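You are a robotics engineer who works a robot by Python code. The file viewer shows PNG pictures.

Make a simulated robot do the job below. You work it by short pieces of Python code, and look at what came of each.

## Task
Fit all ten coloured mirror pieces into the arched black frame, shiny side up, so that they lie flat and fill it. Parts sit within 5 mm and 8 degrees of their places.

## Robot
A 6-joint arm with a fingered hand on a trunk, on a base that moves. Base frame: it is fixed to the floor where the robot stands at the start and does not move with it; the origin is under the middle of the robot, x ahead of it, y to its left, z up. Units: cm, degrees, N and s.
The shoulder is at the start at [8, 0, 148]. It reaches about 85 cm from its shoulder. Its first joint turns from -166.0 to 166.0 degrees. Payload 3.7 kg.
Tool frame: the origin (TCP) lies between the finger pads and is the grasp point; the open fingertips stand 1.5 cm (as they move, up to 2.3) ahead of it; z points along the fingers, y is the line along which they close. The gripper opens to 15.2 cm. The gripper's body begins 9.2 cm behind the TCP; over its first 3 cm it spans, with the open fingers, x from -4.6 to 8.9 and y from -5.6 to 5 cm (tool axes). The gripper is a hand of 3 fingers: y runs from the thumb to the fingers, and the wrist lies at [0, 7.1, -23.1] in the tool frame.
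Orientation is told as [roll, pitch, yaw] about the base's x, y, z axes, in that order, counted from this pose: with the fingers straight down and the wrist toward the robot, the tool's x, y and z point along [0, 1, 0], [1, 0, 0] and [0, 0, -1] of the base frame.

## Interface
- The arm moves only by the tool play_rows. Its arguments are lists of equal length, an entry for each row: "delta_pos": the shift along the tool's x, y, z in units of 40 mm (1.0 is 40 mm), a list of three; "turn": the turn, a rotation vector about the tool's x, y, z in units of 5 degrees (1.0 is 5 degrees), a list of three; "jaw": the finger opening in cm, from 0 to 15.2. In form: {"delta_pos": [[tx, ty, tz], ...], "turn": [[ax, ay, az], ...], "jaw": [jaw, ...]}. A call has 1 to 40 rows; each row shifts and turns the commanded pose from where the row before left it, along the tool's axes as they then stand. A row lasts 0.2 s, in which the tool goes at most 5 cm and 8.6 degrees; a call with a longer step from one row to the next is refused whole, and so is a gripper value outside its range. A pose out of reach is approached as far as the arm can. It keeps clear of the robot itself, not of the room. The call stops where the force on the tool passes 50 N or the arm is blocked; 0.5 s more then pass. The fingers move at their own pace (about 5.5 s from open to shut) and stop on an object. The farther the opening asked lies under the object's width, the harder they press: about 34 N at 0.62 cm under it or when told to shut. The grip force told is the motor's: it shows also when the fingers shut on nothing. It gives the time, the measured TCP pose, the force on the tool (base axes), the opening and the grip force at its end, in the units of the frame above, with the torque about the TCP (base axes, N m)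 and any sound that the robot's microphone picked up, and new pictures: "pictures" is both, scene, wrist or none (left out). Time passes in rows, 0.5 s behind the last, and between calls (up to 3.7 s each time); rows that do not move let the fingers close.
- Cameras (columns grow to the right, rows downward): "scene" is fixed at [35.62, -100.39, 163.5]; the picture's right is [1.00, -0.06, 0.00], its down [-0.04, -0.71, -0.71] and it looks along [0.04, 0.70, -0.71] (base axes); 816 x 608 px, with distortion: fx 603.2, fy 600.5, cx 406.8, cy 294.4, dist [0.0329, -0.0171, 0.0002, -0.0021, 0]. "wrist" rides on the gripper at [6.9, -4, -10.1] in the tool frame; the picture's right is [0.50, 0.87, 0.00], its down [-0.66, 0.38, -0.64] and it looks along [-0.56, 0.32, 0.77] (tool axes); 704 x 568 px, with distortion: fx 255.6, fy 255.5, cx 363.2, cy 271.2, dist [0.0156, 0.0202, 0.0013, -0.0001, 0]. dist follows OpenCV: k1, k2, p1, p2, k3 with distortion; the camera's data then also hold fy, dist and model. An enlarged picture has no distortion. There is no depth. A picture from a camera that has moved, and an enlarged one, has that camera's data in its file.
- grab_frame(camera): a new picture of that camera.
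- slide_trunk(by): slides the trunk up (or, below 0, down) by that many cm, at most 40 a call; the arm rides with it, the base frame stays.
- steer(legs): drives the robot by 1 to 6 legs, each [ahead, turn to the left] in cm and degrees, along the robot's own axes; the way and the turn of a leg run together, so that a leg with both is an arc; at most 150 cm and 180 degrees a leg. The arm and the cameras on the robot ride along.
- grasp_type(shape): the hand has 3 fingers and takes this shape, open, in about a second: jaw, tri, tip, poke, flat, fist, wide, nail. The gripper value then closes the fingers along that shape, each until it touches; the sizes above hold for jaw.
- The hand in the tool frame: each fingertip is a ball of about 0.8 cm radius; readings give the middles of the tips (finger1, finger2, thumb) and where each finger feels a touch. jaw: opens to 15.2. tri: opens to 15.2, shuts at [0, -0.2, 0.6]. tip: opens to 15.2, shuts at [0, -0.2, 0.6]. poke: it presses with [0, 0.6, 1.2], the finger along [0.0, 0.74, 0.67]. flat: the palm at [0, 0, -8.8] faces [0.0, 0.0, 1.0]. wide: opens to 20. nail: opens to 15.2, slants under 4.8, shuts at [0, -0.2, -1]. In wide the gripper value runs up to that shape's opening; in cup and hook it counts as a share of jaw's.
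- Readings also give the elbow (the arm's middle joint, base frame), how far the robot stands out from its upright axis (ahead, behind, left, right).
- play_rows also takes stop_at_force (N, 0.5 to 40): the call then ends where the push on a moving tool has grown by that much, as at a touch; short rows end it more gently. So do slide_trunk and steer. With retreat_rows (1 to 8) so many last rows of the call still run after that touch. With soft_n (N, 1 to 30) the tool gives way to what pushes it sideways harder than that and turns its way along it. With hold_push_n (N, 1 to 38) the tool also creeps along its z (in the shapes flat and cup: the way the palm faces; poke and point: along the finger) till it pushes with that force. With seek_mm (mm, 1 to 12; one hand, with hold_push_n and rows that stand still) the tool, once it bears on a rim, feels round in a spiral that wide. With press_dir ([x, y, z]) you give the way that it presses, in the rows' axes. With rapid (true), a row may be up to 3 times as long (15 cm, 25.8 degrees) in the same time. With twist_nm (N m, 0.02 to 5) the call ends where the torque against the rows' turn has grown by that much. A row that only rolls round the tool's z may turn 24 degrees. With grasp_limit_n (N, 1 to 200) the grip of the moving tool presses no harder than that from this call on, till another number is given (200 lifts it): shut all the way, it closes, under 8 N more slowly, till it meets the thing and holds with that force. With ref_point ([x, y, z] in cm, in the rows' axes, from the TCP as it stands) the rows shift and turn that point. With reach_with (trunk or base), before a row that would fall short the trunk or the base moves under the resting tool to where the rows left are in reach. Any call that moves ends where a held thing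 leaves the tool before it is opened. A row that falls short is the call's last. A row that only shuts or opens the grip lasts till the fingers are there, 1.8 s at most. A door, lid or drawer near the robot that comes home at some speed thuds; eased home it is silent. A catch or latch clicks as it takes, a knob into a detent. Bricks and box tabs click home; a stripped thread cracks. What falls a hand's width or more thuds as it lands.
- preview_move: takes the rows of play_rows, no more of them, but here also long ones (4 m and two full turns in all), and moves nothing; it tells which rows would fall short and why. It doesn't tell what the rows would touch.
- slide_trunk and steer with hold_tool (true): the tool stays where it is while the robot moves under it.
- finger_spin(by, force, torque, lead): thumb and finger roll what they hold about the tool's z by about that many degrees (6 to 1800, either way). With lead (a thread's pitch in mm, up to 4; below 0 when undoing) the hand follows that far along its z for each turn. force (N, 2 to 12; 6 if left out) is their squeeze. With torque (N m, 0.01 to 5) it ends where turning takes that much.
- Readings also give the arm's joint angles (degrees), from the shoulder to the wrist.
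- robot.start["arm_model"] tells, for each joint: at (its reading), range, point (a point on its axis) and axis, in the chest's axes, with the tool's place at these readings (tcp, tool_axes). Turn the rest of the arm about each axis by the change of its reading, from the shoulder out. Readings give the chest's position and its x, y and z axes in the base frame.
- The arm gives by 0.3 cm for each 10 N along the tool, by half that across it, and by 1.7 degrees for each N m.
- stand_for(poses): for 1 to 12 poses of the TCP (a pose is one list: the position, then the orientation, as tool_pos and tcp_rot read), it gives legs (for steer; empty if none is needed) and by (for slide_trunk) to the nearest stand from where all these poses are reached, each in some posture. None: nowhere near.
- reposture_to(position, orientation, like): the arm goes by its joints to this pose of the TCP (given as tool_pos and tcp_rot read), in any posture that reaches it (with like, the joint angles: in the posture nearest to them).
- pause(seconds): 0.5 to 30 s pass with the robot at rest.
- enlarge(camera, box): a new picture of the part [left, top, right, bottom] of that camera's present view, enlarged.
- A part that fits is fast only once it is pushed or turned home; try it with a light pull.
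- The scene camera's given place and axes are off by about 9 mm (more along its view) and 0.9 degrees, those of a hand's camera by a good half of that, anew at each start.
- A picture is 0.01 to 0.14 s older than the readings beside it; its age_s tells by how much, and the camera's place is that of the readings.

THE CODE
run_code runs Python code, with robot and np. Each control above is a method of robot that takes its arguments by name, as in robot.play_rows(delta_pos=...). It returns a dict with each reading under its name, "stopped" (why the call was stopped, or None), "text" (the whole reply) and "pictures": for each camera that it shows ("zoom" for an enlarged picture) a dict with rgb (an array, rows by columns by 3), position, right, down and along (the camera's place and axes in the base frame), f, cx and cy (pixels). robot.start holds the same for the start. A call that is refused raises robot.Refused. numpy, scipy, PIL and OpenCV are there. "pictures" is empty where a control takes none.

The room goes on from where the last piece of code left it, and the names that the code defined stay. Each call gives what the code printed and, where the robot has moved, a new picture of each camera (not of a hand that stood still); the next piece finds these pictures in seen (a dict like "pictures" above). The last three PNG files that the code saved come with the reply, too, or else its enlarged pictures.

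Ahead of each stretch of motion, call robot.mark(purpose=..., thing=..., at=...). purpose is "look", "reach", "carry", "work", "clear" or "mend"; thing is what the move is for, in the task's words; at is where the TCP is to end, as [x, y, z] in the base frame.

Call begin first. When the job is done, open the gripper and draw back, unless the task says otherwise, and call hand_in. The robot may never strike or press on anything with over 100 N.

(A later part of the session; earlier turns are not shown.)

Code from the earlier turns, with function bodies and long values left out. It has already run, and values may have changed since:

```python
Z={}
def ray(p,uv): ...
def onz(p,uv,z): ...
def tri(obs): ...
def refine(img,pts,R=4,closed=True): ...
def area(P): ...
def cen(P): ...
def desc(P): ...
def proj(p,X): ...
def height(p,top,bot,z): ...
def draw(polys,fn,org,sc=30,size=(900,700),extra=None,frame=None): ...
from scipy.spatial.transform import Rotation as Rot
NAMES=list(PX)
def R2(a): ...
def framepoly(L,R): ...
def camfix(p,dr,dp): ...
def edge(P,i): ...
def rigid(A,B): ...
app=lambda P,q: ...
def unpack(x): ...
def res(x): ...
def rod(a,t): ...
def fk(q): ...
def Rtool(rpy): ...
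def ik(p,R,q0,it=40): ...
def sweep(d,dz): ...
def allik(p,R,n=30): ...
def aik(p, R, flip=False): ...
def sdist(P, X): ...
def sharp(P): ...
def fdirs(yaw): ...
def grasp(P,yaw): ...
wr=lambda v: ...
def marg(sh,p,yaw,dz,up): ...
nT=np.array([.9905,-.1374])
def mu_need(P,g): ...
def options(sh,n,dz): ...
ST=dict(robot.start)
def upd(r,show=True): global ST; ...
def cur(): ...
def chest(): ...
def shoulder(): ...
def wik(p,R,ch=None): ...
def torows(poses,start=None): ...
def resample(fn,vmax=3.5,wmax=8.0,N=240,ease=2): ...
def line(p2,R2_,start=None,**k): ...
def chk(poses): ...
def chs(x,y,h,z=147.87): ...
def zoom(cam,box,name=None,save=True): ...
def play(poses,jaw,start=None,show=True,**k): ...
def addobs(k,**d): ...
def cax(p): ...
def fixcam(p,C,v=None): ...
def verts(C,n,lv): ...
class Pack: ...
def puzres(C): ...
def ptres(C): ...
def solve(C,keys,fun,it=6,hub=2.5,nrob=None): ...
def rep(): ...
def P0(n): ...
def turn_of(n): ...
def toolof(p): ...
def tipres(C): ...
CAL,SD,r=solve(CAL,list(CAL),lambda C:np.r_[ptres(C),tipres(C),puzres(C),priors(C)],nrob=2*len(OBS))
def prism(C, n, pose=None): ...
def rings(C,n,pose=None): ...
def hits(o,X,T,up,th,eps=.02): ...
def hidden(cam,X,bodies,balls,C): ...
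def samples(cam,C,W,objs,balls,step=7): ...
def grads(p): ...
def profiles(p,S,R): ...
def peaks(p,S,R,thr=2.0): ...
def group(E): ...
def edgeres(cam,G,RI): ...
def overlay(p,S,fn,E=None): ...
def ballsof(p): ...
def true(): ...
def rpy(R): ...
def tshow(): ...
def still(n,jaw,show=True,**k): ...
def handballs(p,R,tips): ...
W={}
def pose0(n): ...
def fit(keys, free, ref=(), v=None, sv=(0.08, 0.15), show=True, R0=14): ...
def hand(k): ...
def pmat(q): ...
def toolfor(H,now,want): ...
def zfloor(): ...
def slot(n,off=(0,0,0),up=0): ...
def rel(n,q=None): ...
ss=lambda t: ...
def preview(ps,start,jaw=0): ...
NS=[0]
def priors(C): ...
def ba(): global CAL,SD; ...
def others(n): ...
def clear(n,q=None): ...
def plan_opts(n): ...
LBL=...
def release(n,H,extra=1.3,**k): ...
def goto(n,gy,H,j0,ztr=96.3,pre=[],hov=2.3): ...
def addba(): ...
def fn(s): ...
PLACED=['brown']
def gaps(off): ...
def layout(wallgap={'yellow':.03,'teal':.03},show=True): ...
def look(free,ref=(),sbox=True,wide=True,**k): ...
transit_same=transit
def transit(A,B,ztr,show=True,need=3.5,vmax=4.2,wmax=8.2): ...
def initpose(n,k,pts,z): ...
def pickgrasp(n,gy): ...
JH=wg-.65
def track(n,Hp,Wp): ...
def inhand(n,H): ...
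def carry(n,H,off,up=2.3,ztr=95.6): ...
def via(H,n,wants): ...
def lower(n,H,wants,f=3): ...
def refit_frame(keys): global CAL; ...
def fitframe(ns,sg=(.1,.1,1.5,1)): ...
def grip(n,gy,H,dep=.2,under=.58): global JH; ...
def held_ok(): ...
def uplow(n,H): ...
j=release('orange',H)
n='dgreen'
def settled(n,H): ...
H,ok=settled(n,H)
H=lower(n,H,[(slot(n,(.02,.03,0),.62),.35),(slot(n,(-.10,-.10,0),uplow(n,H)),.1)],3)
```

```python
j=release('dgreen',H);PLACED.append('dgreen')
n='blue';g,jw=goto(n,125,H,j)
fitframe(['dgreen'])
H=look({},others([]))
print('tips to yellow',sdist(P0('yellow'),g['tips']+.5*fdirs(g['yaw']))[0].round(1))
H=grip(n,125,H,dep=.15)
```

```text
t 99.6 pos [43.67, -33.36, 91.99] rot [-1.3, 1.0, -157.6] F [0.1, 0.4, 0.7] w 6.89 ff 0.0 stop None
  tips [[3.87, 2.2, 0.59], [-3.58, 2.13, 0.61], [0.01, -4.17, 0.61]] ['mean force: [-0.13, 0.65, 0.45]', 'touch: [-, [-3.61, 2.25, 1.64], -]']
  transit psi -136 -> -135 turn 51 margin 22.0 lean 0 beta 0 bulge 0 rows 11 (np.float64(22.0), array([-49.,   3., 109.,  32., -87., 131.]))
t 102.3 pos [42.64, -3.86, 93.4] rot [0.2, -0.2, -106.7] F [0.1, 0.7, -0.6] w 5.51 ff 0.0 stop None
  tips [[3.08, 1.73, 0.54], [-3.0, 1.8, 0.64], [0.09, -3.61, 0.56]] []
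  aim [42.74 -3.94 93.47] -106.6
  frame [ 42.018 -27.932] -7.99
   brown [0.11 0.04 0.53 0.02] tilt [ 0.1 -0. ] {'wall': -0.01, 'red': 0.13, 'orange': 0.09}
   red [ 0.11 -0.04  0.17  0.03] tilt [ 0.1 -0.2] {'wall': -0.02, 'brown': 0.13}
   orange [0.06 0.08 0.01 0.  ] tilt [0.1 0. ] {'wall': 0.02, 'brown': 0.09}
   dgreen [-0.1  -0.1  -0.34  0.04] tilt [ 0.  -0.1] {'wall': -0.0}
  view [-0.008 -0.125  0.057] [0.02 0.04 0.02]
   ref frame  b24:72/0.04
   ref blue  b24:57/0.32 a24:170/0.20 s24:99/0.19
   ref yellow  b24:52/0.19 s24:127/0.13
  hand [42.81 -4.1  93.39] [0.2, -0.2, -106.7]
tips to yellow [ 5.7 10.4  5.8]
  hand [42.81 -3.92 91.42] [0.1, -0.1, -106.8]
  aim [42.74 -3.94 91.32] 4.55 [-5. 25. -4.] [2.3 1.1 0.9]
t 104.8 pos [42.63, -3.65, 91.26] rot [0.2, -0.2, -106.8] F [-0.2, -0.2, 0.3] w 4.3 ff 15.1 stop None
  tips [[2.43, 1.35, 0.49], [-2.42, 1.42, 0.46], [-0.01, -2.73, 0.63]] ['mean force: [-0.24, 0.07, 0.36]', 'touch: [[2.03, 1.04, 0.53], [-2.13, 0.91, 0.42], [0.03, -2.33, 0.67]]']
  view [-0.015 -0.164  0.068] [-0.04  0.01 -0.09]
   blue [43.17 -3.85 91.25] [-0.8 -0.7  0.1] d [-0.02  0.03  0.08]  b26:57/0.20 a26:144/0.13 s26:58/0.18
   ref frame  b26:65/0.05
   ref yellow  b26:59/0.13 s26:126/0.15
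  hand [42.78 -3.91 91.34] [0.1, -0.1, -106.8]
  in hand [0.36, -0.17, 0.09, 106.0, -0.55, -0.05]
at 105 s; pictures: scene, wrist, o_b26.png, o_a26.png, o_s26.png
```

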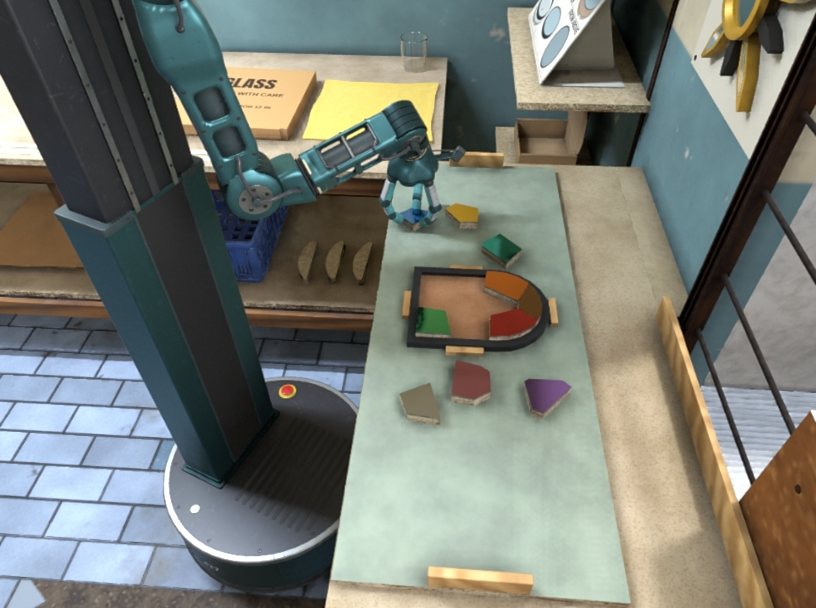

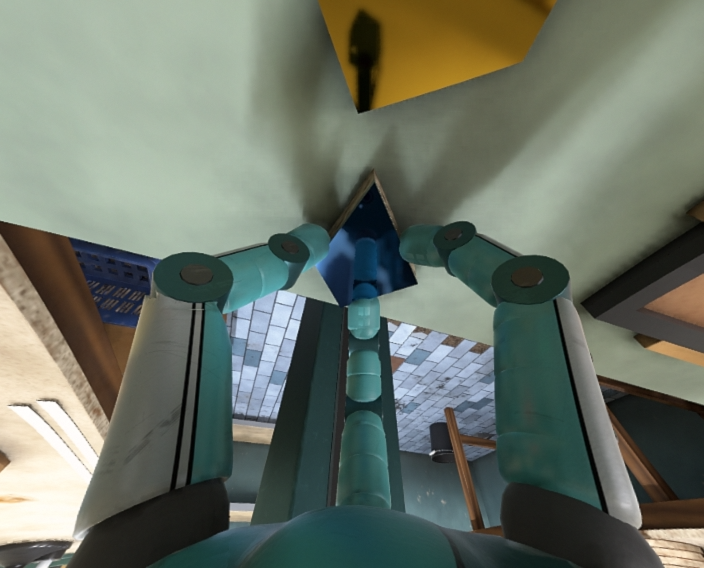

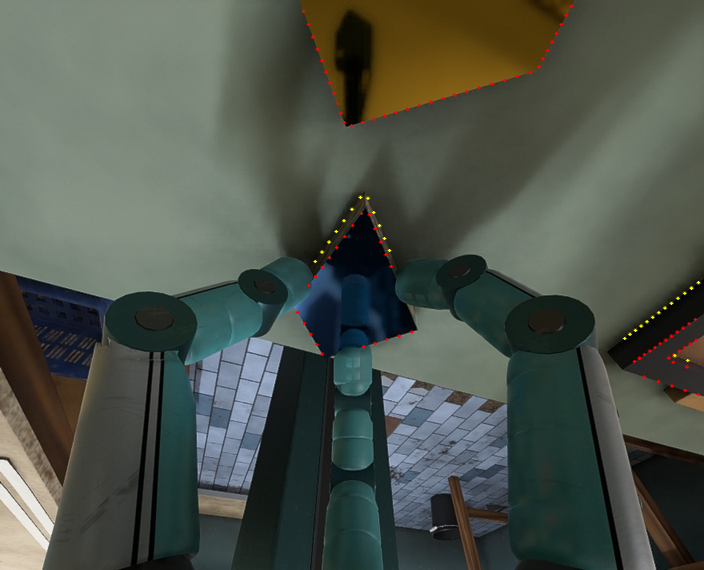

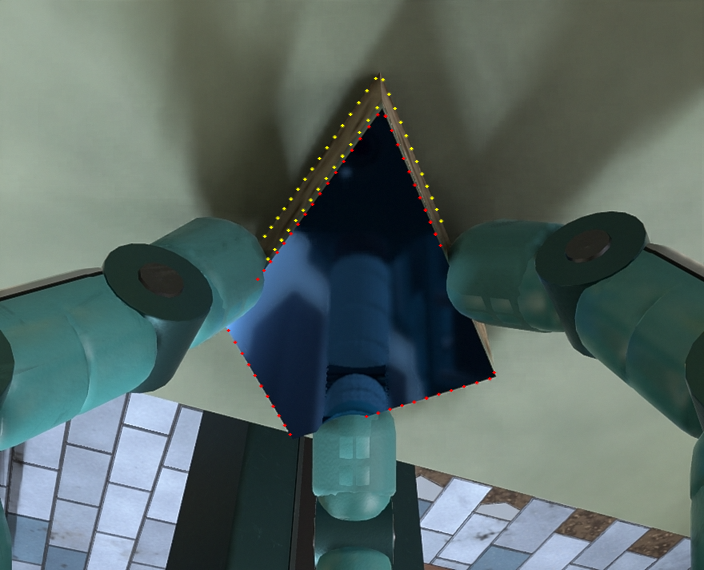

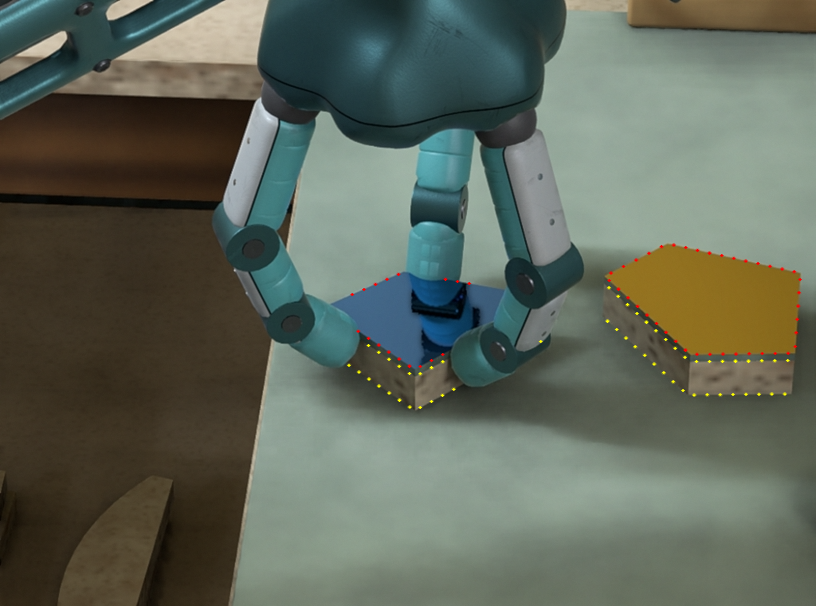

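```python
def transit(A,B,ztr,show=True,need=3.,vmax=4.4,wmax=8.2):
    sh=shoulder();azf=lambda p:np.degrees(np.arctan2(p[1]-sh[1],p[0]-sh[0]))
    y1,y2=rpy(A[1])[2],rpy(B[1])[2];p1,p2=wr(y1-azf(A[0])),wr(y2-azf(B[0]));dy=p2-p1+azf(B[0])-azf(A[0])
    if p1*p2>0: return transit_same(A,B,ztr,show,need,vmax,wmax)
    e1=Rot.from_matrix(A[1]@Rtool([0,0,y1]).T).as_rotvec();e2=Rot.from_matrix(B[1]@Rtool([0,0,y2]).T).as_rotvec()
    need=min(need,wik(*A)[1]-1.5,wik(*B)[1]-1.5);best=None;u0=p1/(p1-p2)
    for lean,bulge in sorted([(l,b) for l in range(0,50,4) for b in range(0,30,2)],key=lambda c:c[0]*.3+c[1]):
        def fn(s,lean=lean,bulge=bulge):
            u=ss((s-.07)/.86);f=lambda t:max(0,1-t)**2
            z=ztr-(ztr-A[0][2])*f(s/.25)-(ztr-B[0][2])*f((1-s)/.25)
            R=Rot.from_rotvec(e1+(e2-e1)*u).as_matrix()@Rtool([0,0,y1+u*dy]);p=A[0]+u*(B[0]-A[0]);p[2]=z
            a=np.radians(azf(p));b=np.sin(np.pi/2*(u/u0 if u<u0 else (1-u)/(1-u0)));b2=.5*b+.5*(1-(1-b)**2)
            p=p+bulge*b2*np.array([np.cos(a),np.sin(a),0]);L=np.radians(lean)*b;p[2]+=4*np.sin(L)
            return p,Rot.from_rotvec(L*np.array([np.sin(a),-np.cos(a),0])).as_matrix()@R
        if min(wik(*fn(s))[1] for s in(.4,.5,.6))<need-4: continue
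        o=[wik(*fn(s)) for s in np.linspace(0,1,51)];m=min(x_[1] for x_ in o)
        if m>-50 and max(abs(a[0]-b[0]).max() for a,b in zip(o,o[1:]))>60: m=-60
        if best is None or m>best[0]: best=(m,lean,bulge,fn)
        if m>=need: break
    ps=resample(best[3],vmax,wmax)
    if show: print('  transit psi %.0f -> %.0f turn %.0f margin %.1f lean %s bulge %s rows %d'%(p1,p2,dy,*best[:3],len(ps)),chk(ps))
    return ps
def pathclear(ps,H,n=None):
    L=np.array(ST['fingertips'])+[0,0,.9]
    if n: L=np.vstack([L,(rings(CAL,n,W[n])['b']-H[0])@H[1]])
    X=np.array([p+L@R.T for p,R in ps]);X=np.vstack([(X[:-1]+s*(X[1:]-X[:-1])).reshape(-1,3) for s in(0,.33,.66)]);o=9
    for m in NAMES:
        if m!=n:
            T=prism(CAL,m,W.get(m))[0];k=sdist(T[:,:2],X[:,:2])[0]<1.
            if k.any(): o=min(o,X[k,2].min()-T[:,2].max())
    return round(float(o),2)
def carry(n,H,off,up=2.3,ztr=95.6):
    w_=slot(n,off,up);B=toolfor(H,W[n],w_);pre=[(H[0]+[0,0,.35],H[1])];ps=pre+transit(pre[-1],B,ztr,wmax=8.5);pc=pathclear(ps,H,n)
    print('  farthest',max(p[:2]@nT for p,_ in ps).round(1),'clear',pc);assert chk(ps)[0]>0 and max(p[:2]@nT for p,_ in ps)<75 and pc>.4
    assert preview(ps,H,JH)
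    robot.mark(purpose='carry',thing=LBL[n]+' mirror piece',at=(B[0]-[0,0,up-.4]).round(1).tolist())
    Hp,Wp=H,W[n].copy();k=max(0,len(ps)-40);st=H
    if k:
        k=max(k,3);r=play(ps[:k],JH,H);st=ps[k-1];assert not r['stopped'] and r['finger_force']>4
    r=play(ps[k:],JH,st);assert not r['stopped']
    track(n,Hp,Wp);H=look({n:(.2,.12,1.5,1.2)},others(n));print('rel',rel(n).round(2),clear(n),'in hand',inhand(n,H));return H
H,ok=settled(n,H)
if ok: H=carry(n,H,(.1,-.1,0),up=1.5)
```

```text
hand [42.77 -3.91 91.34] [0.1, -0.1, -106.8]
   [0.36, -0.17, 0.09, 106.0, -0.55, -0.05] [0.36, -0.17, 0.08, 106.01, -0.55, 0.02]
  transit psi -135 -> 121 turn 224 margin 3.1 lean 48 bulge 4 rows 33 (np.float64(3.1), array([ -38.,    2.,  109.,  -38.,  -94., -118.]))
  farthest 49.9 clear 4.51
t 112.1 pos [45.29, -22.64, 93.04] rot [-0.2, 0.5, 117.7] F [-0.7, -0.5, 0.8] w 4.3 ff 14.8 stop None
  tips [[2.43, 1.35, 0.49], [-2.42, 1.42, 0.46], [0.01, -2.8, 0.45]] ['touch: [[2.01, 1.07, 0.5], [-2.04, 0.94, 0.52], [0.02, -2.28, 0.47]]']
  view [ 0.06  -0.06   0.141] [ 0.05 -0.09  0.02]
   blue [ 44.98 -23.14  93.14] [-136.3    0.1   -0.9] d [ 0.06 -0.06  0.13]  b28:62/0.20 a28:158/0.20 s28:76/0.17
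   ref frame  b28:118/0.20 a28:139/0.24 s28:134/0.07
   ref red  b28:54/0.22 s28:25/0.25
   ref dgreen  b28:62/0.30 s28:53/0.08
   ref yellow  b28:18/0.31 s28:9/0.12
   ref teal  b28:37/0.14 a28:37/0.30 s28:91/0.11
   ref orange  b28:24/0.25 s28:71/0.19
   ref brown  b28:31/0.22
  hand [ 45.22 -22.83  93.24] [-0.3, 0.3, 117.7]
rel [ 0.12 -0.16  0.09  1.47] {'wall': 0.23} in hand [  0.37  -0.16   0.09 105.95  -0.01  -0.53]
at 112 s; pictures: scene, wrist, o_b28.png, o_a28.png, o_s28.png
```

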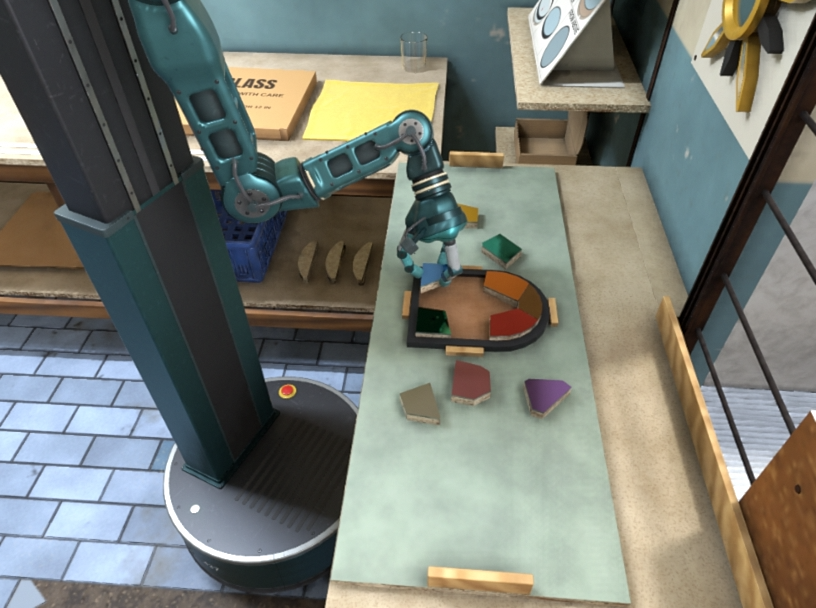

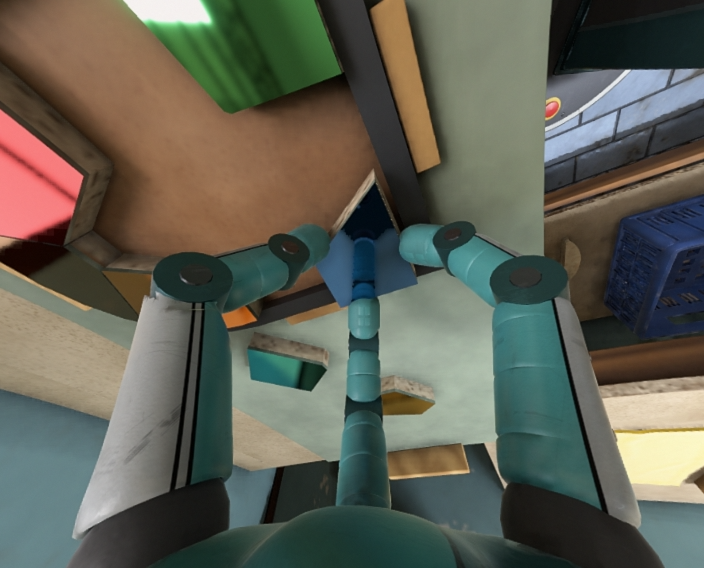

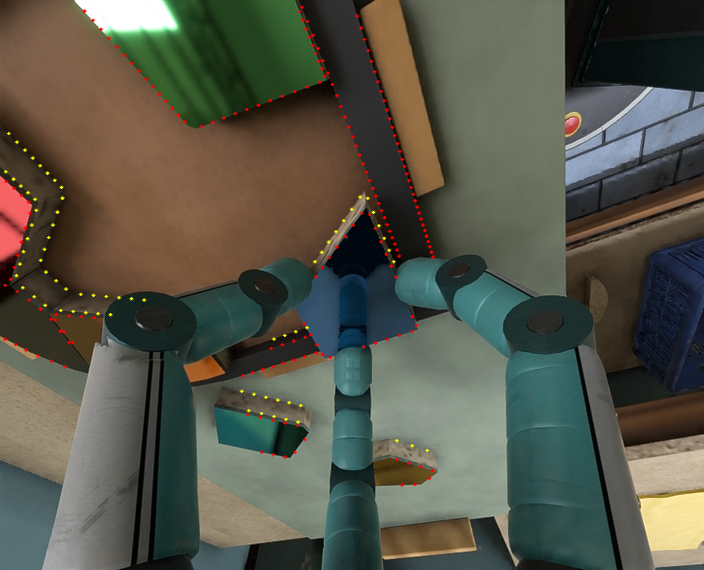

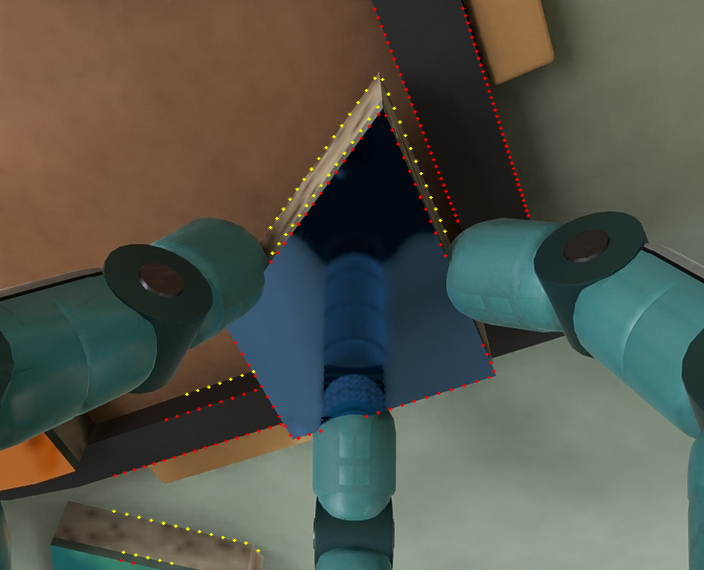

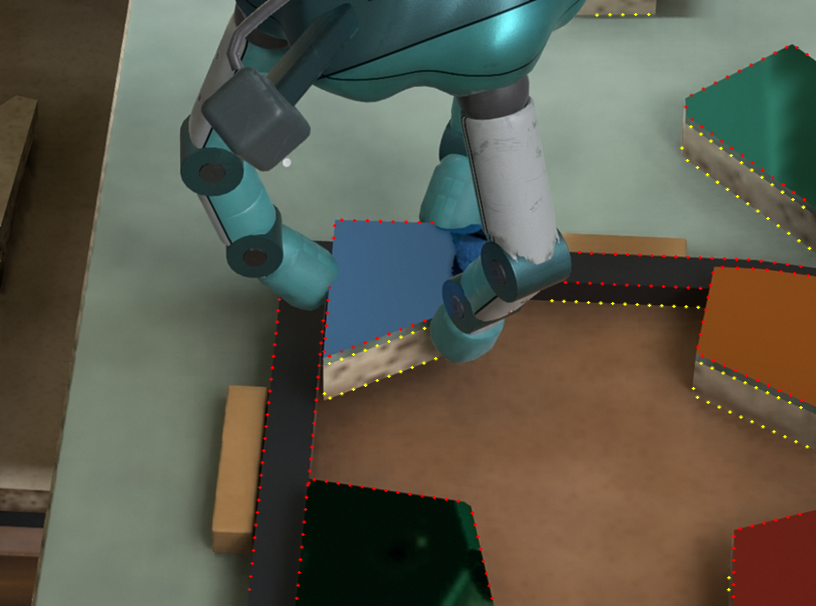

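```python
H=lower(n,H,[(slot(n,(.03,-.04,0),.62),.35),(slot(n,(-.105,.105,0),uplow(n,H)),.1)],3)
```

```text
via [ 0.03 -0.04  0.    0.62] {'wall': 0.14}
  via [-0.11  0.11  0.    0.37] {'wall': 0.01}
t 114.0 pos [45.11, -22.35, 92.01] rot [0.8, -0.1, 117.6] F [0.7, -2.3, 0.6] w 4.3 ff 14.6 stop None
  tips [[2.43, 1.35, 0.49], [-2.42, 1.42, 0.46], [0.01, -2.8, 0.45]] ['touch: [[1.99, 1.09, 0.55], [-2.11, 0.9, 0.52], [0.01, -2.32, 0.47]]']
  view [ 0.042 -0.115 -0.033] [0.11 0.04 0.04]
   blue [ 44.77 -22.9   92.07] [-136.5    0.2    0. ] d [ 0.04 -0.13 -0.02]  b29:50/0.21 a29:135/0.18 s29:75/0.18
   ref frame  b29:142/0.21 a29:163/0.23 s29:134/0.08
   ref red  b29:14/0.24 s29:21/0.28
   ref dgreen  b29:67/0.24 s29:52/0.05
   ref yellow  b29:20/0.64 s29:8/0.12
   ref teal  b29:32/0.34 a29:12/0.50 s29:87/0.07
   ref orange  b29:33/0.26 s29:68/0.21
   ref brown  b29:31/0.28
  hand [ 45.02 -22.57  92.14] [0.7, -0.2, 117.7]
rel [-0.12  0.05 -0.08  0.4 ] {'wall': -0.01} in hand [0.37, -0.17, 0.08, 105.83, 0.0, -0.72]
at 114 s; pictures: scene, wrist, o_b29.png, o_a29.png, o_s29.png
```

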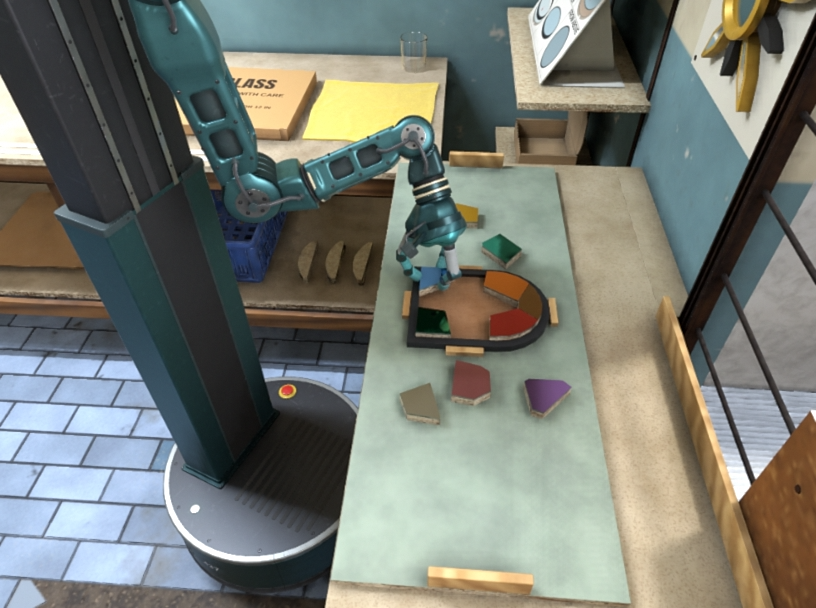

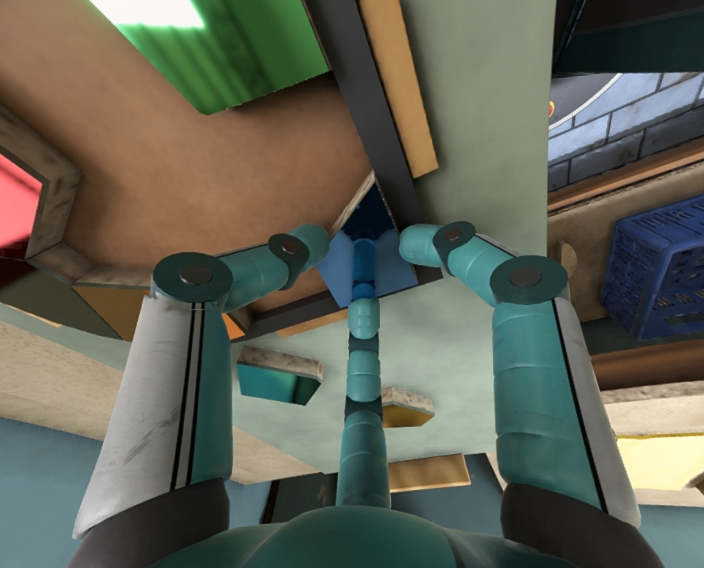

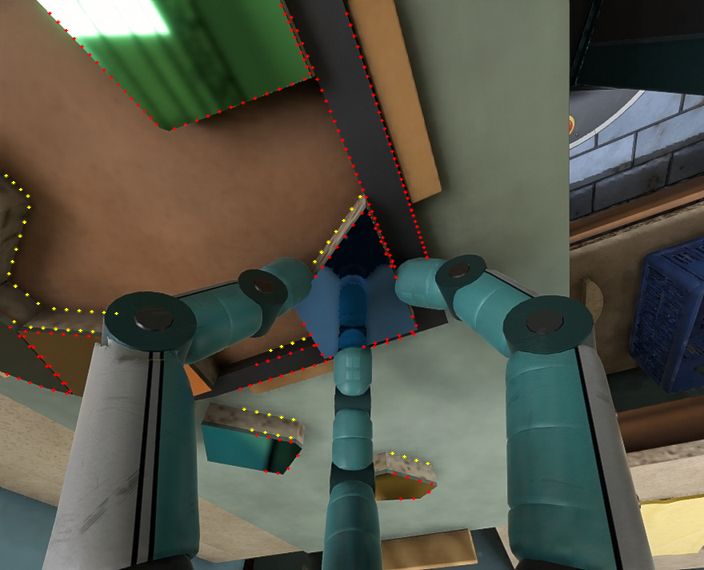

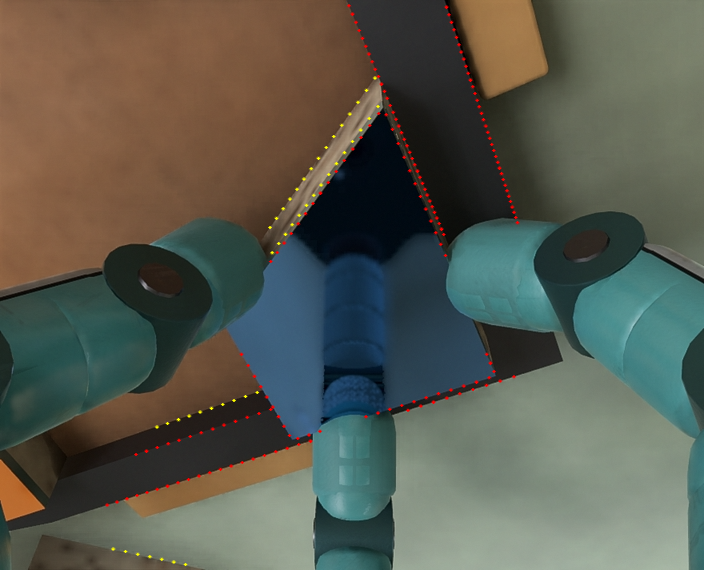

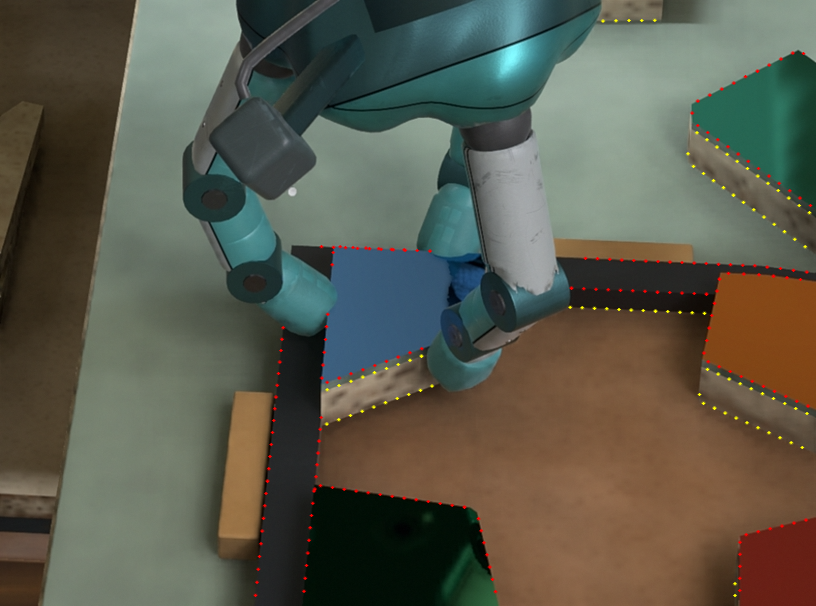

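```python
import inspect
LEANCOST=.6
def transit(A,B,ztr,show=True,need=3.,vmax=4.4,wmax=8.4):
    sh=shoulder();azf=lambda p:np.degrees(np.arctan2(p[1]-sh[1],p[0]-sh[0]))
    y1,y2=rpy(A[1])[2],rpy(B[1])[2];p1,p2=wr(y1-azf(A[0])),wr(y2-azf(B[0]));dy=p2-p1+azf(B[0])-azf(A[0])
    if p1*p2>0: return transit_same(A,B,ztr,show,need,vmax,wmax)
    e1=Rot.from_matrix(A[1]@Rtool([0,0,y1]).T).as_rotvec();e2=Rot.from_matrix(B[1]@Rtool([0,0,y2]).T).as_rotvec()
    need=min(need,wik(*A)[1]-1.5,wik(*B)[1]-1.5);best=None;u0=p1/(p1-p2)
    for lean,bulge in sorted([(l,b) for l in range(0,44,4) for b in range(0,30,2)],key=lambda c:(c[0]*LEANCOST)**2+c[1]**2):
        def fn(s,lean=lean,bulge=bulge):
            u=ss((s-.07)/.86);f=lambda t:max(0,1-t)**2
            z=ztr-(ztr-A[0][2])*f(s/.25)-(ztr-B[0][2])*f((1-s)/.25)
            R=Rot.from_rotvec(e1+(e2-e1)*u).as_matrix()@Rtool([0,0,y1+u*dy]);p=A[0]+u*(B[0]-A[0]);p[2]=z
            a=np.radians(azf(p));b=np.sin(np.pi/2*(u/u0 if u<u0 else (1-u)/(1-u0)));b2=.5*b+.5*(1-(1-b)**2)
            p=p+bulge*b2*np.array([np.cos(a),np.sin(a),0]);L=np.radians(lean)*b;p[2]+=4*np.sin(L)
            return p,Rot.from_rotvec(L*np.array([np.sin(a),-np.cos(a),0])).as_matrix()@R
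        if min(wik(*fn(s))[1] for s in(.4,.5,.6))<need-4: continue
        o=[wik(*fn(s)) for s in np.linspace(0,1,51)];m=min(x_[1] for x_ in o)
        if m>-50 and max(abs(a[0]-b[0]).max() for a,b in zip(o,o[1:]))>60: m=-60
        if best is None or m>best[0]: best=(m,lean,bulge,fn)
        if m>=need: break
    ps=resample(best[3],vmax,wmax)
    if show: print('  transit psi %.0f -> %.0f turn %.0f margin %.1f lean %s bulge %s rows %d'%(p1,p2,dy,*best[:3],len(ps)),chk(ps))
    return ps
def tipclear(n,gy,off=(0,0,0)):
    g=pickgrasp(n,gy);T=np.vstack([g['tips']-.17*fdirs(g['yaw']),g['tips']+.5*fdirs(g['yaw'])]);s=slot(n,off);q=W.get(n,pose0(n))
    U=(T-q[:2])@R2(s[3]-q[3]).T+s[:2]
    f=lambda T:{m:round(float(d),2) for m in NAMES if m!=n for d in[sdist(prism(CAL,m,W.get(m))[0][:,:2],T)[0].min()] if d<1.6}
    print(gy,g['ang'].round(),g['cd'].round(2),'pick',f(T),'frame',sdist(verts(CAL,'fo','t')[:,:2],T)[0].min().round(1),'place',f(U))
for gy in(145,146,147,148): tipclear('maroon',gy,(-.03,.1,0))
play(via(H,n,[(slot(n,(-.115,.115,0),.39),.1)]),JH,H,show=False)
H=look({n:(.1,.05,1,1)},others(n),v=Z['a%d'%NS[0]]['v'],show=False);print(rel(n).round(2))
j=release('blue',H);PLACED.append('blue')
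n='maroon';g,jw=goto(n,146,H,j,ztr=95.6)
fitframe(['blue'])
H=look({},others([]))
```

```text
145 [14.  5.  4.] [0.92 3.26 0.6 ] pick {} frame 3.9 place {'blue': 1.01, 'orange': 1.16}
146 [13.  4.  3.] [0.98 3.32 0.67] pick {} frame 3.9 place {'blue': 1.08, 'orange': 1.09}
147 [12.  3.  2.] [1.05 3.33 0.75] pick {} frame 3.8 place {'blue': 1.16, 'orange': 1.02}
148 [11.  2.  1.] [1.12 3.27 0.82] pick {} frame 3.8 place {'blue': 1.24, 'orange': 0.95}
  hand [ 45.02 -22.57  92.15] [0.6, -0.2, 117.7]
[-0.12  0.05 -0.08  0.41]
t 116.0 pos [45.09, -22.29, 92.07] rot [0.7, 0.0, 117.8] F [0.2, -0.3, 1.7] w 5.67 ff 0.0 stop None
  tips [[3.1, 1.86, 0.59], [-3.2, 1.87, 0.59], [0.02, -3.58, 0.59]] ['mean force: [-0.27, -1.19, 0.82]', 'touch: [-, [-3.33, 1.51, 1.66], -]']
  transit psi 121 -> -103 turn -254 margin 3.1 lean 28 bulge 18 rows 34 (np.float64(3.1), array([ 13.,  25.,  77.,  40., -97., 101.]))
t 123.3 pos [48.99, -45.12, 93.47] rot [0.2, -0.2, -136.2] F [0.5, -0.3, 0.1] w 6.94 ff 0.1 stop None
  tips [[3.7, 2.1, 0.62], [-3.69, 2.2, 0.62], [-0.06, -4.26, 0.56]] []
  aim [ 48.92 -45.5   93.47] -136.4
  frame [ 42.019 -27.902] -8.05
   brown [0.11 0.05 0.79 0.02] tilt [ 0.1 -0. ] {'wall': -0.01, 'red': 0.13, 'orange': 0.06}
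   red [ 0.11 -0.04  0.25  0.03] tilt [ 0.1 -0.2] {'wall': -0.03, 'brown': 0.13}
   orange [ 0.06  0.08 -0.01  0.  ] tilt [0.1 0. ] {'wall': 0.02, 'brown': 0.06}
   dgreen [-0.1  -0.11 -0.35  0.04] tilt [ 0.  -0.1] {'wall': -0.01}
   blue [-0.12  0.02 -0.02  0.  ] tilt [0. 0.] {'wall': -0.01}
  view [-0.228 -0.022  0.014] [-0.09  0.02  0.05]
   ref frame  b31:145/0.07 a31:99/0.10 s31:144/0.47
   ref red  b31:73/0.11 s31:37/0.61
   ref dgreen  b31:20/0.37 a31:56/0.37 s31:16/0.68
   ref maroon  b31:64/0.20 a31:188/0.18 s31:124/0.33
   ref grey  b31:54/0.24 a31:144/0.14 s31:141/0.16
   ref purple  b31:43/0.25 s31:87/0.36
  hand [ 48.87 -45.23  93.45] [0.2, -0.3, -136.3]
at 123 s; pictures: scene, wrist, o_b31.png, o_a31.png, o_s31.png
```

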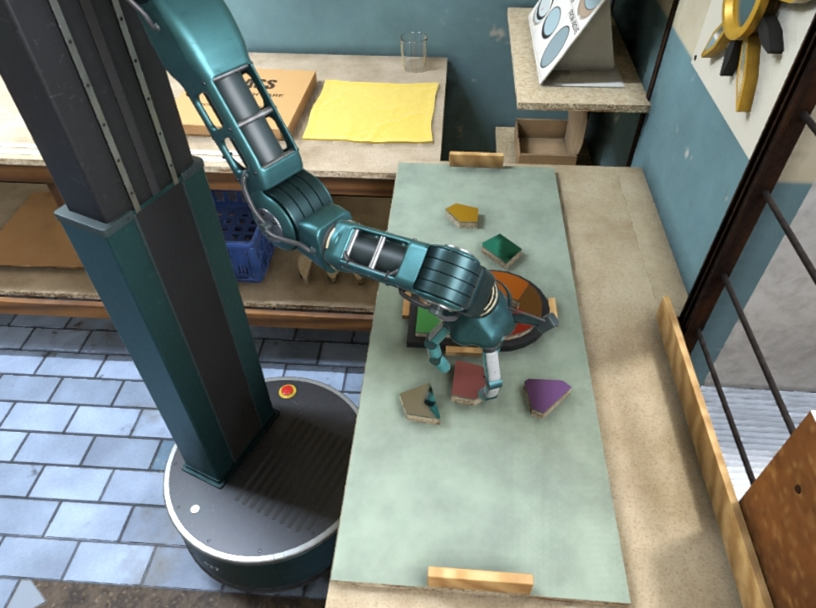

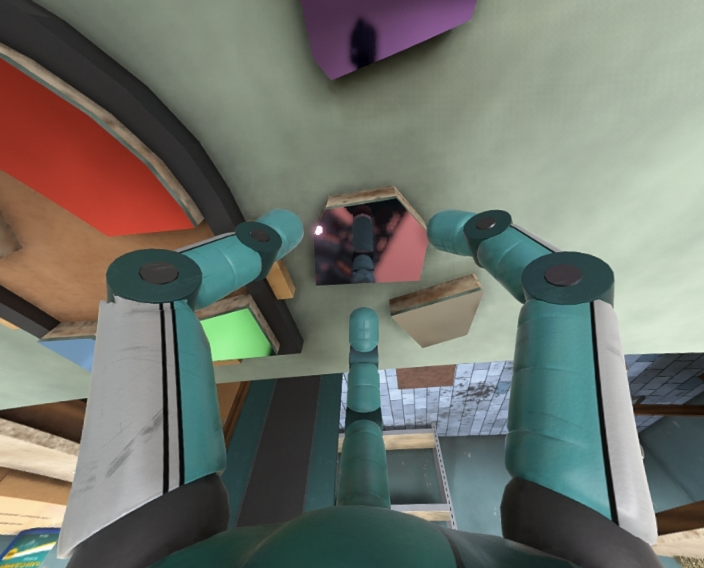

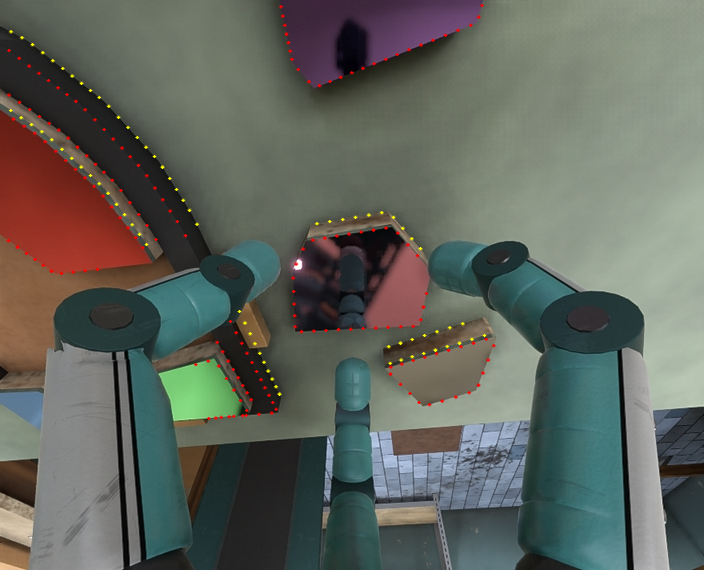

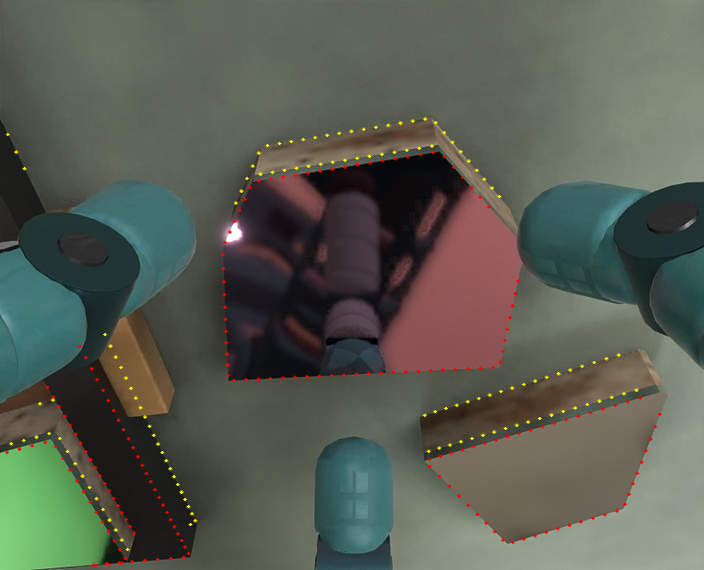

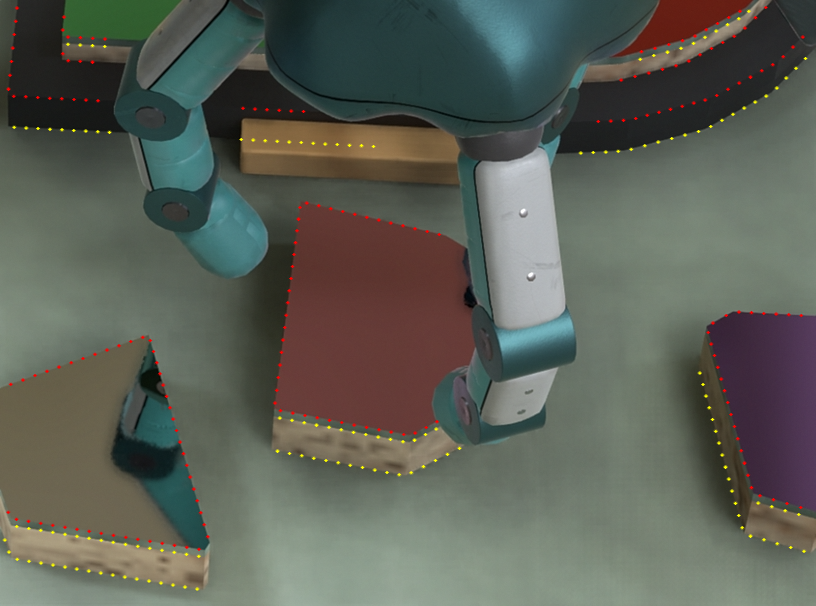

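```python
def joint(keys,n=None,show=True):
    # refine view, frame pose, the laid pieces (flat) and the held piece together
    global CAL
    wk=[k for k in keys if Z[k]['cam']=='wrist']
    P={'v':Z[wk[0]]['v'].copy() if wk else np.zeros(6),'fp':CAL['fp'].copy()};SG={'v':np.r_[[.2]*3,[.005]*3],'fp':np.array([.04,.04,.002])}
    for m in PLACED: P[m]=W[m][[0,1,3]];SG[m]=np.array([.03,.03,.006])
    if n: P[n]=W[n].copy();SG[n]=np.r_[[.1]*3,[.02]*3]
    for k in keys:
        if k not in wk: P['d'+k]=np.zeros(2);SG['d'+k]=np.array([.3,.3])
    PR={k:q.copy() for k,q in P.items()};zt=zfloor()+CAL['th'][0];objs=NAMES+['frame']
    Wof=lambda P:{**W,**{m:np.r_[P[m][:2],zt,P[m][2],0,0] for m in PLACED},**({n:P[n]} if n else {})};Cof=lambda P:{**CAL,'fp':P['fp']}
    def camof(k,P):
        c=fixcam(Z[k],CAL,P['v'])
        if k not in wk: c['cx']+=P['d'+k][0];c['cy']+=P['d'+k][1]
        return c
    for R in(3,2):
        GG={k:group(peaks(Z[k],samples(camof(k,P),Cof(P),Wof(P),objs,ballsof(Z[k])),R)) for k in keys}
        def fun(P):
            C=Cof(P);Wp=Wof(P);RI={m:rings(C,m,Wp.get(m)) for m in objs}
            return np.concatenate([edgeres(camof(k,P),GG[k],RI)/2 for k in keys]+[(P[k]-PR[k])/SG[k] for k in P])
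        nr=len(fun(P))-sum(len(q) for q in P.values());P,sd,r=solve(P,list(P),fun,it=3,hub=.4,nrob=nr)
    W.update(Wof(P));CAL=Cof(P)
    for k in keys:
        Z[k]['v']=P['v'];overlay(Z[k],samples(camof(k,P),CAL,W,objs,ballsof(Z[k]),14),'o_'+k+'.png')
    if show:
        print('  joint res %.2f frame'%(2*np.median(abs(r[:nr]))),CAL['fp'][:2].round(3),np.degrees(CAL['fp'][2]).round(2))
        for m in PLACED+([n] if n else []): print('    ',m,rel(m).round(2),clear(m))
    return hand(wk[-1]) if wk else None
def jlast(n,**k): i=NS[0];return joint(['b%d'%i,'a%d'%i,'s%d'%i],n,**k)
H=grip(n,146,H,dep=.15)
H,ok=settled(n,H)
if ok:
    H=carry(n,H,(-.03,0,0),up=2.3);H=jlast(n);OFF=layout()
```

```text
hand [ 48.97 -45.49  91.44] [-0.2, 0.1, -136.2]
  aim [ 48.92 -45.5   91.32] 6.0 [13.  4.  3.] [1.  3.3 0.7]
t 125.9 pos [49.12, -45.31, 91.41] rot [0.0, 0.2, -136.2] F [-0.3, -0.3, -0.5] w 5.66 ff 12.9 stop None
  tips [[3.07, 1.75, 0.57], [-3.07, 1.79, 0.6], [0.0, -3.53, 0.64]] ['mean force: [0.18, -0.14, 0.22]', 'touch: [[2.59, 1.68, 0.63], [-2.57, 1.62, 0.59], [0.02, -2.99, 0.63]]']
  view [-0.113  0.077  0.061] [-0.08  0.07 -0.01]
   maroon [ 48.46 -45.42  91.2 ] [-0.6 -0.1  0.4] d [-0.03 -0.02  0.03]  b33:69/0.20 a33:170/0.15 s33:103/0.17
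   ref frame  b33:131/0.11 a33:60/0.05 s33:108/0.49
   ref red  b33:53/0.17 s33:1/0.90
   ref dgreen  b33:12/0.29 a33:9/0.08 s33:35/0.67
   ref blue  b33:7/0.70
   ref grey  b33:52/0.21 a33:100/0.13 s33:134/0.18
   ref purple  b33:51/0.12 s33:91/0.36
  hand [ 48.94 -45.49  91.38] [-0.1, 0.1, -136.2]
  in hand [-0.39, 0.3, 0.18, 135.61, -0.48, -0.1]
  hand [ 48.94 -45.49  91.38] [-0.1, 0.1, -136.2]
   [-0.39, 0.3, 0.18, 135.61, -0.48, -0.1] [-0.39, 0.3, 0.18, 135.61, -0.48, -0.1]
  transit psi -102 -> 144 turn 275 margin 7.1 lean 24 bulge 16 rows 36 (np.float64(7.1), array([ -31.,    8.,  105.,  -27.,  -81., -140.]))
  farthest 69.6 clear 0.92
t 133.8 pos [50.67, -24.36, 94.2] rot [0.1, 0.7, 138.7] F [-0.6, -0.2, -0.4] w 5.71 ff 13.6 stop None
  tips [[3.06, 1.78, 0.49], [-3.07, 1.79, 0.6], [0.03, -3.5, 0.51]] ['touch: [[2.63, 1.61, 0.52], [-2.6, 1.54, 0.61], [0.02, -3.07, 0.52]]']
  view [-0.086 -0.059  0.075] [ 0.17 -0.02  0.08]
   maroon [ 50.71 -24.06  94.04] [-85.7  -0.4  -0.1] d [-0.08 -0.05  0.08]  b35:73/0.17 a35:176/0.13 s35:101/0.14
   ref frame  b35:117/0.20 a35:20/0.20 s35:112/0.19
   ref red  b35:80/0.37 s35:84/0.24
   ref dgreen  b35:70/0.64 s35:65/0.16
   ref blue  b35:39/0.30 a35:54/0.28 s35:95/0.83
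   ref yellow  b35:10/0.22
   ref teal  b35:51/0.13 a35:117/0.10 s35:75/0.29
   ref orange  b35:37/0.51 a35:72/0.65 s35:125/0.42
   ref brown  b35:69/0.31 s35:35/0.58
  hand [ 50.67 -24.55  94.22] [0.0, 0.6, 138.7]
rel [ 0.11 -0.13 -0.1   2.36] {'wall': 0.23, 'orange': -0.03, 'blue': 0.31} in hand [ -0.39   0.29   0.18 135.56  -0.25   0.18]
  joint res 0.15 frame [ 42.016 -27.917] -8.05
     brown [0.11 0.06 0.56 0.  ] {'wall': -0.0, 'red': 0.11, 'orange': 0.08}
     red [ 0.11 -0.    0.35  0.  ] {'wall': -0.0, 'brown': 0.11}
     orange [ 0.05  0.07 -0.04  0.  ] {'wall': 0.03, 'brown': 0.08, 'maroon': -0.04}
     dgreen [-0.1  -0.06 -0.34  0.  ] {'wall': -0.0}
     blue [-0.09  0.08  0.07  0.  ] {'wall': 0.02, 'maroon': 0.28}
     maroon [ 0.12 -0.1  -0.16  2.35] {'wall': 0.2, 'orange': -0.04, 'blue': 0.28}
{'yellow': [-0.09, 0.02, -0.0], 'teal': [-0.0, -0.08, 0.03], 'maroon': [-0.03, 0.11, 0.01], 'grey': [-0.03, -0.01, 0.04], 'purple': [0.03, 0.03, 0.06]}
{'red-bro': 0.11, 'red-pur': 0.11, 'red-tea': 0.17, 'tea-pur': 0.17, 'tea-gre': 0.14, 'tea-dgr': 0.14, 'dgr-yel': 0.12, 'yel-gre': 0.13, 'yel-mar': 0.16, 'yel-blu': 0.12, 'blu-mar': 0.12, 'mar-gre': 0.17, 'mar-pur': 0.15, 'mar-ora': 0.14, 'ora-pur': 0.11, 'ora-bro': 0.08, 'bro-pur': 0.14, 'pur-gre': 0.12, 'gre-dgr': 0.15}
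at 134 s; pictures: scene, wrist, o_b35.png, o_a35.png, o_s35.png
```

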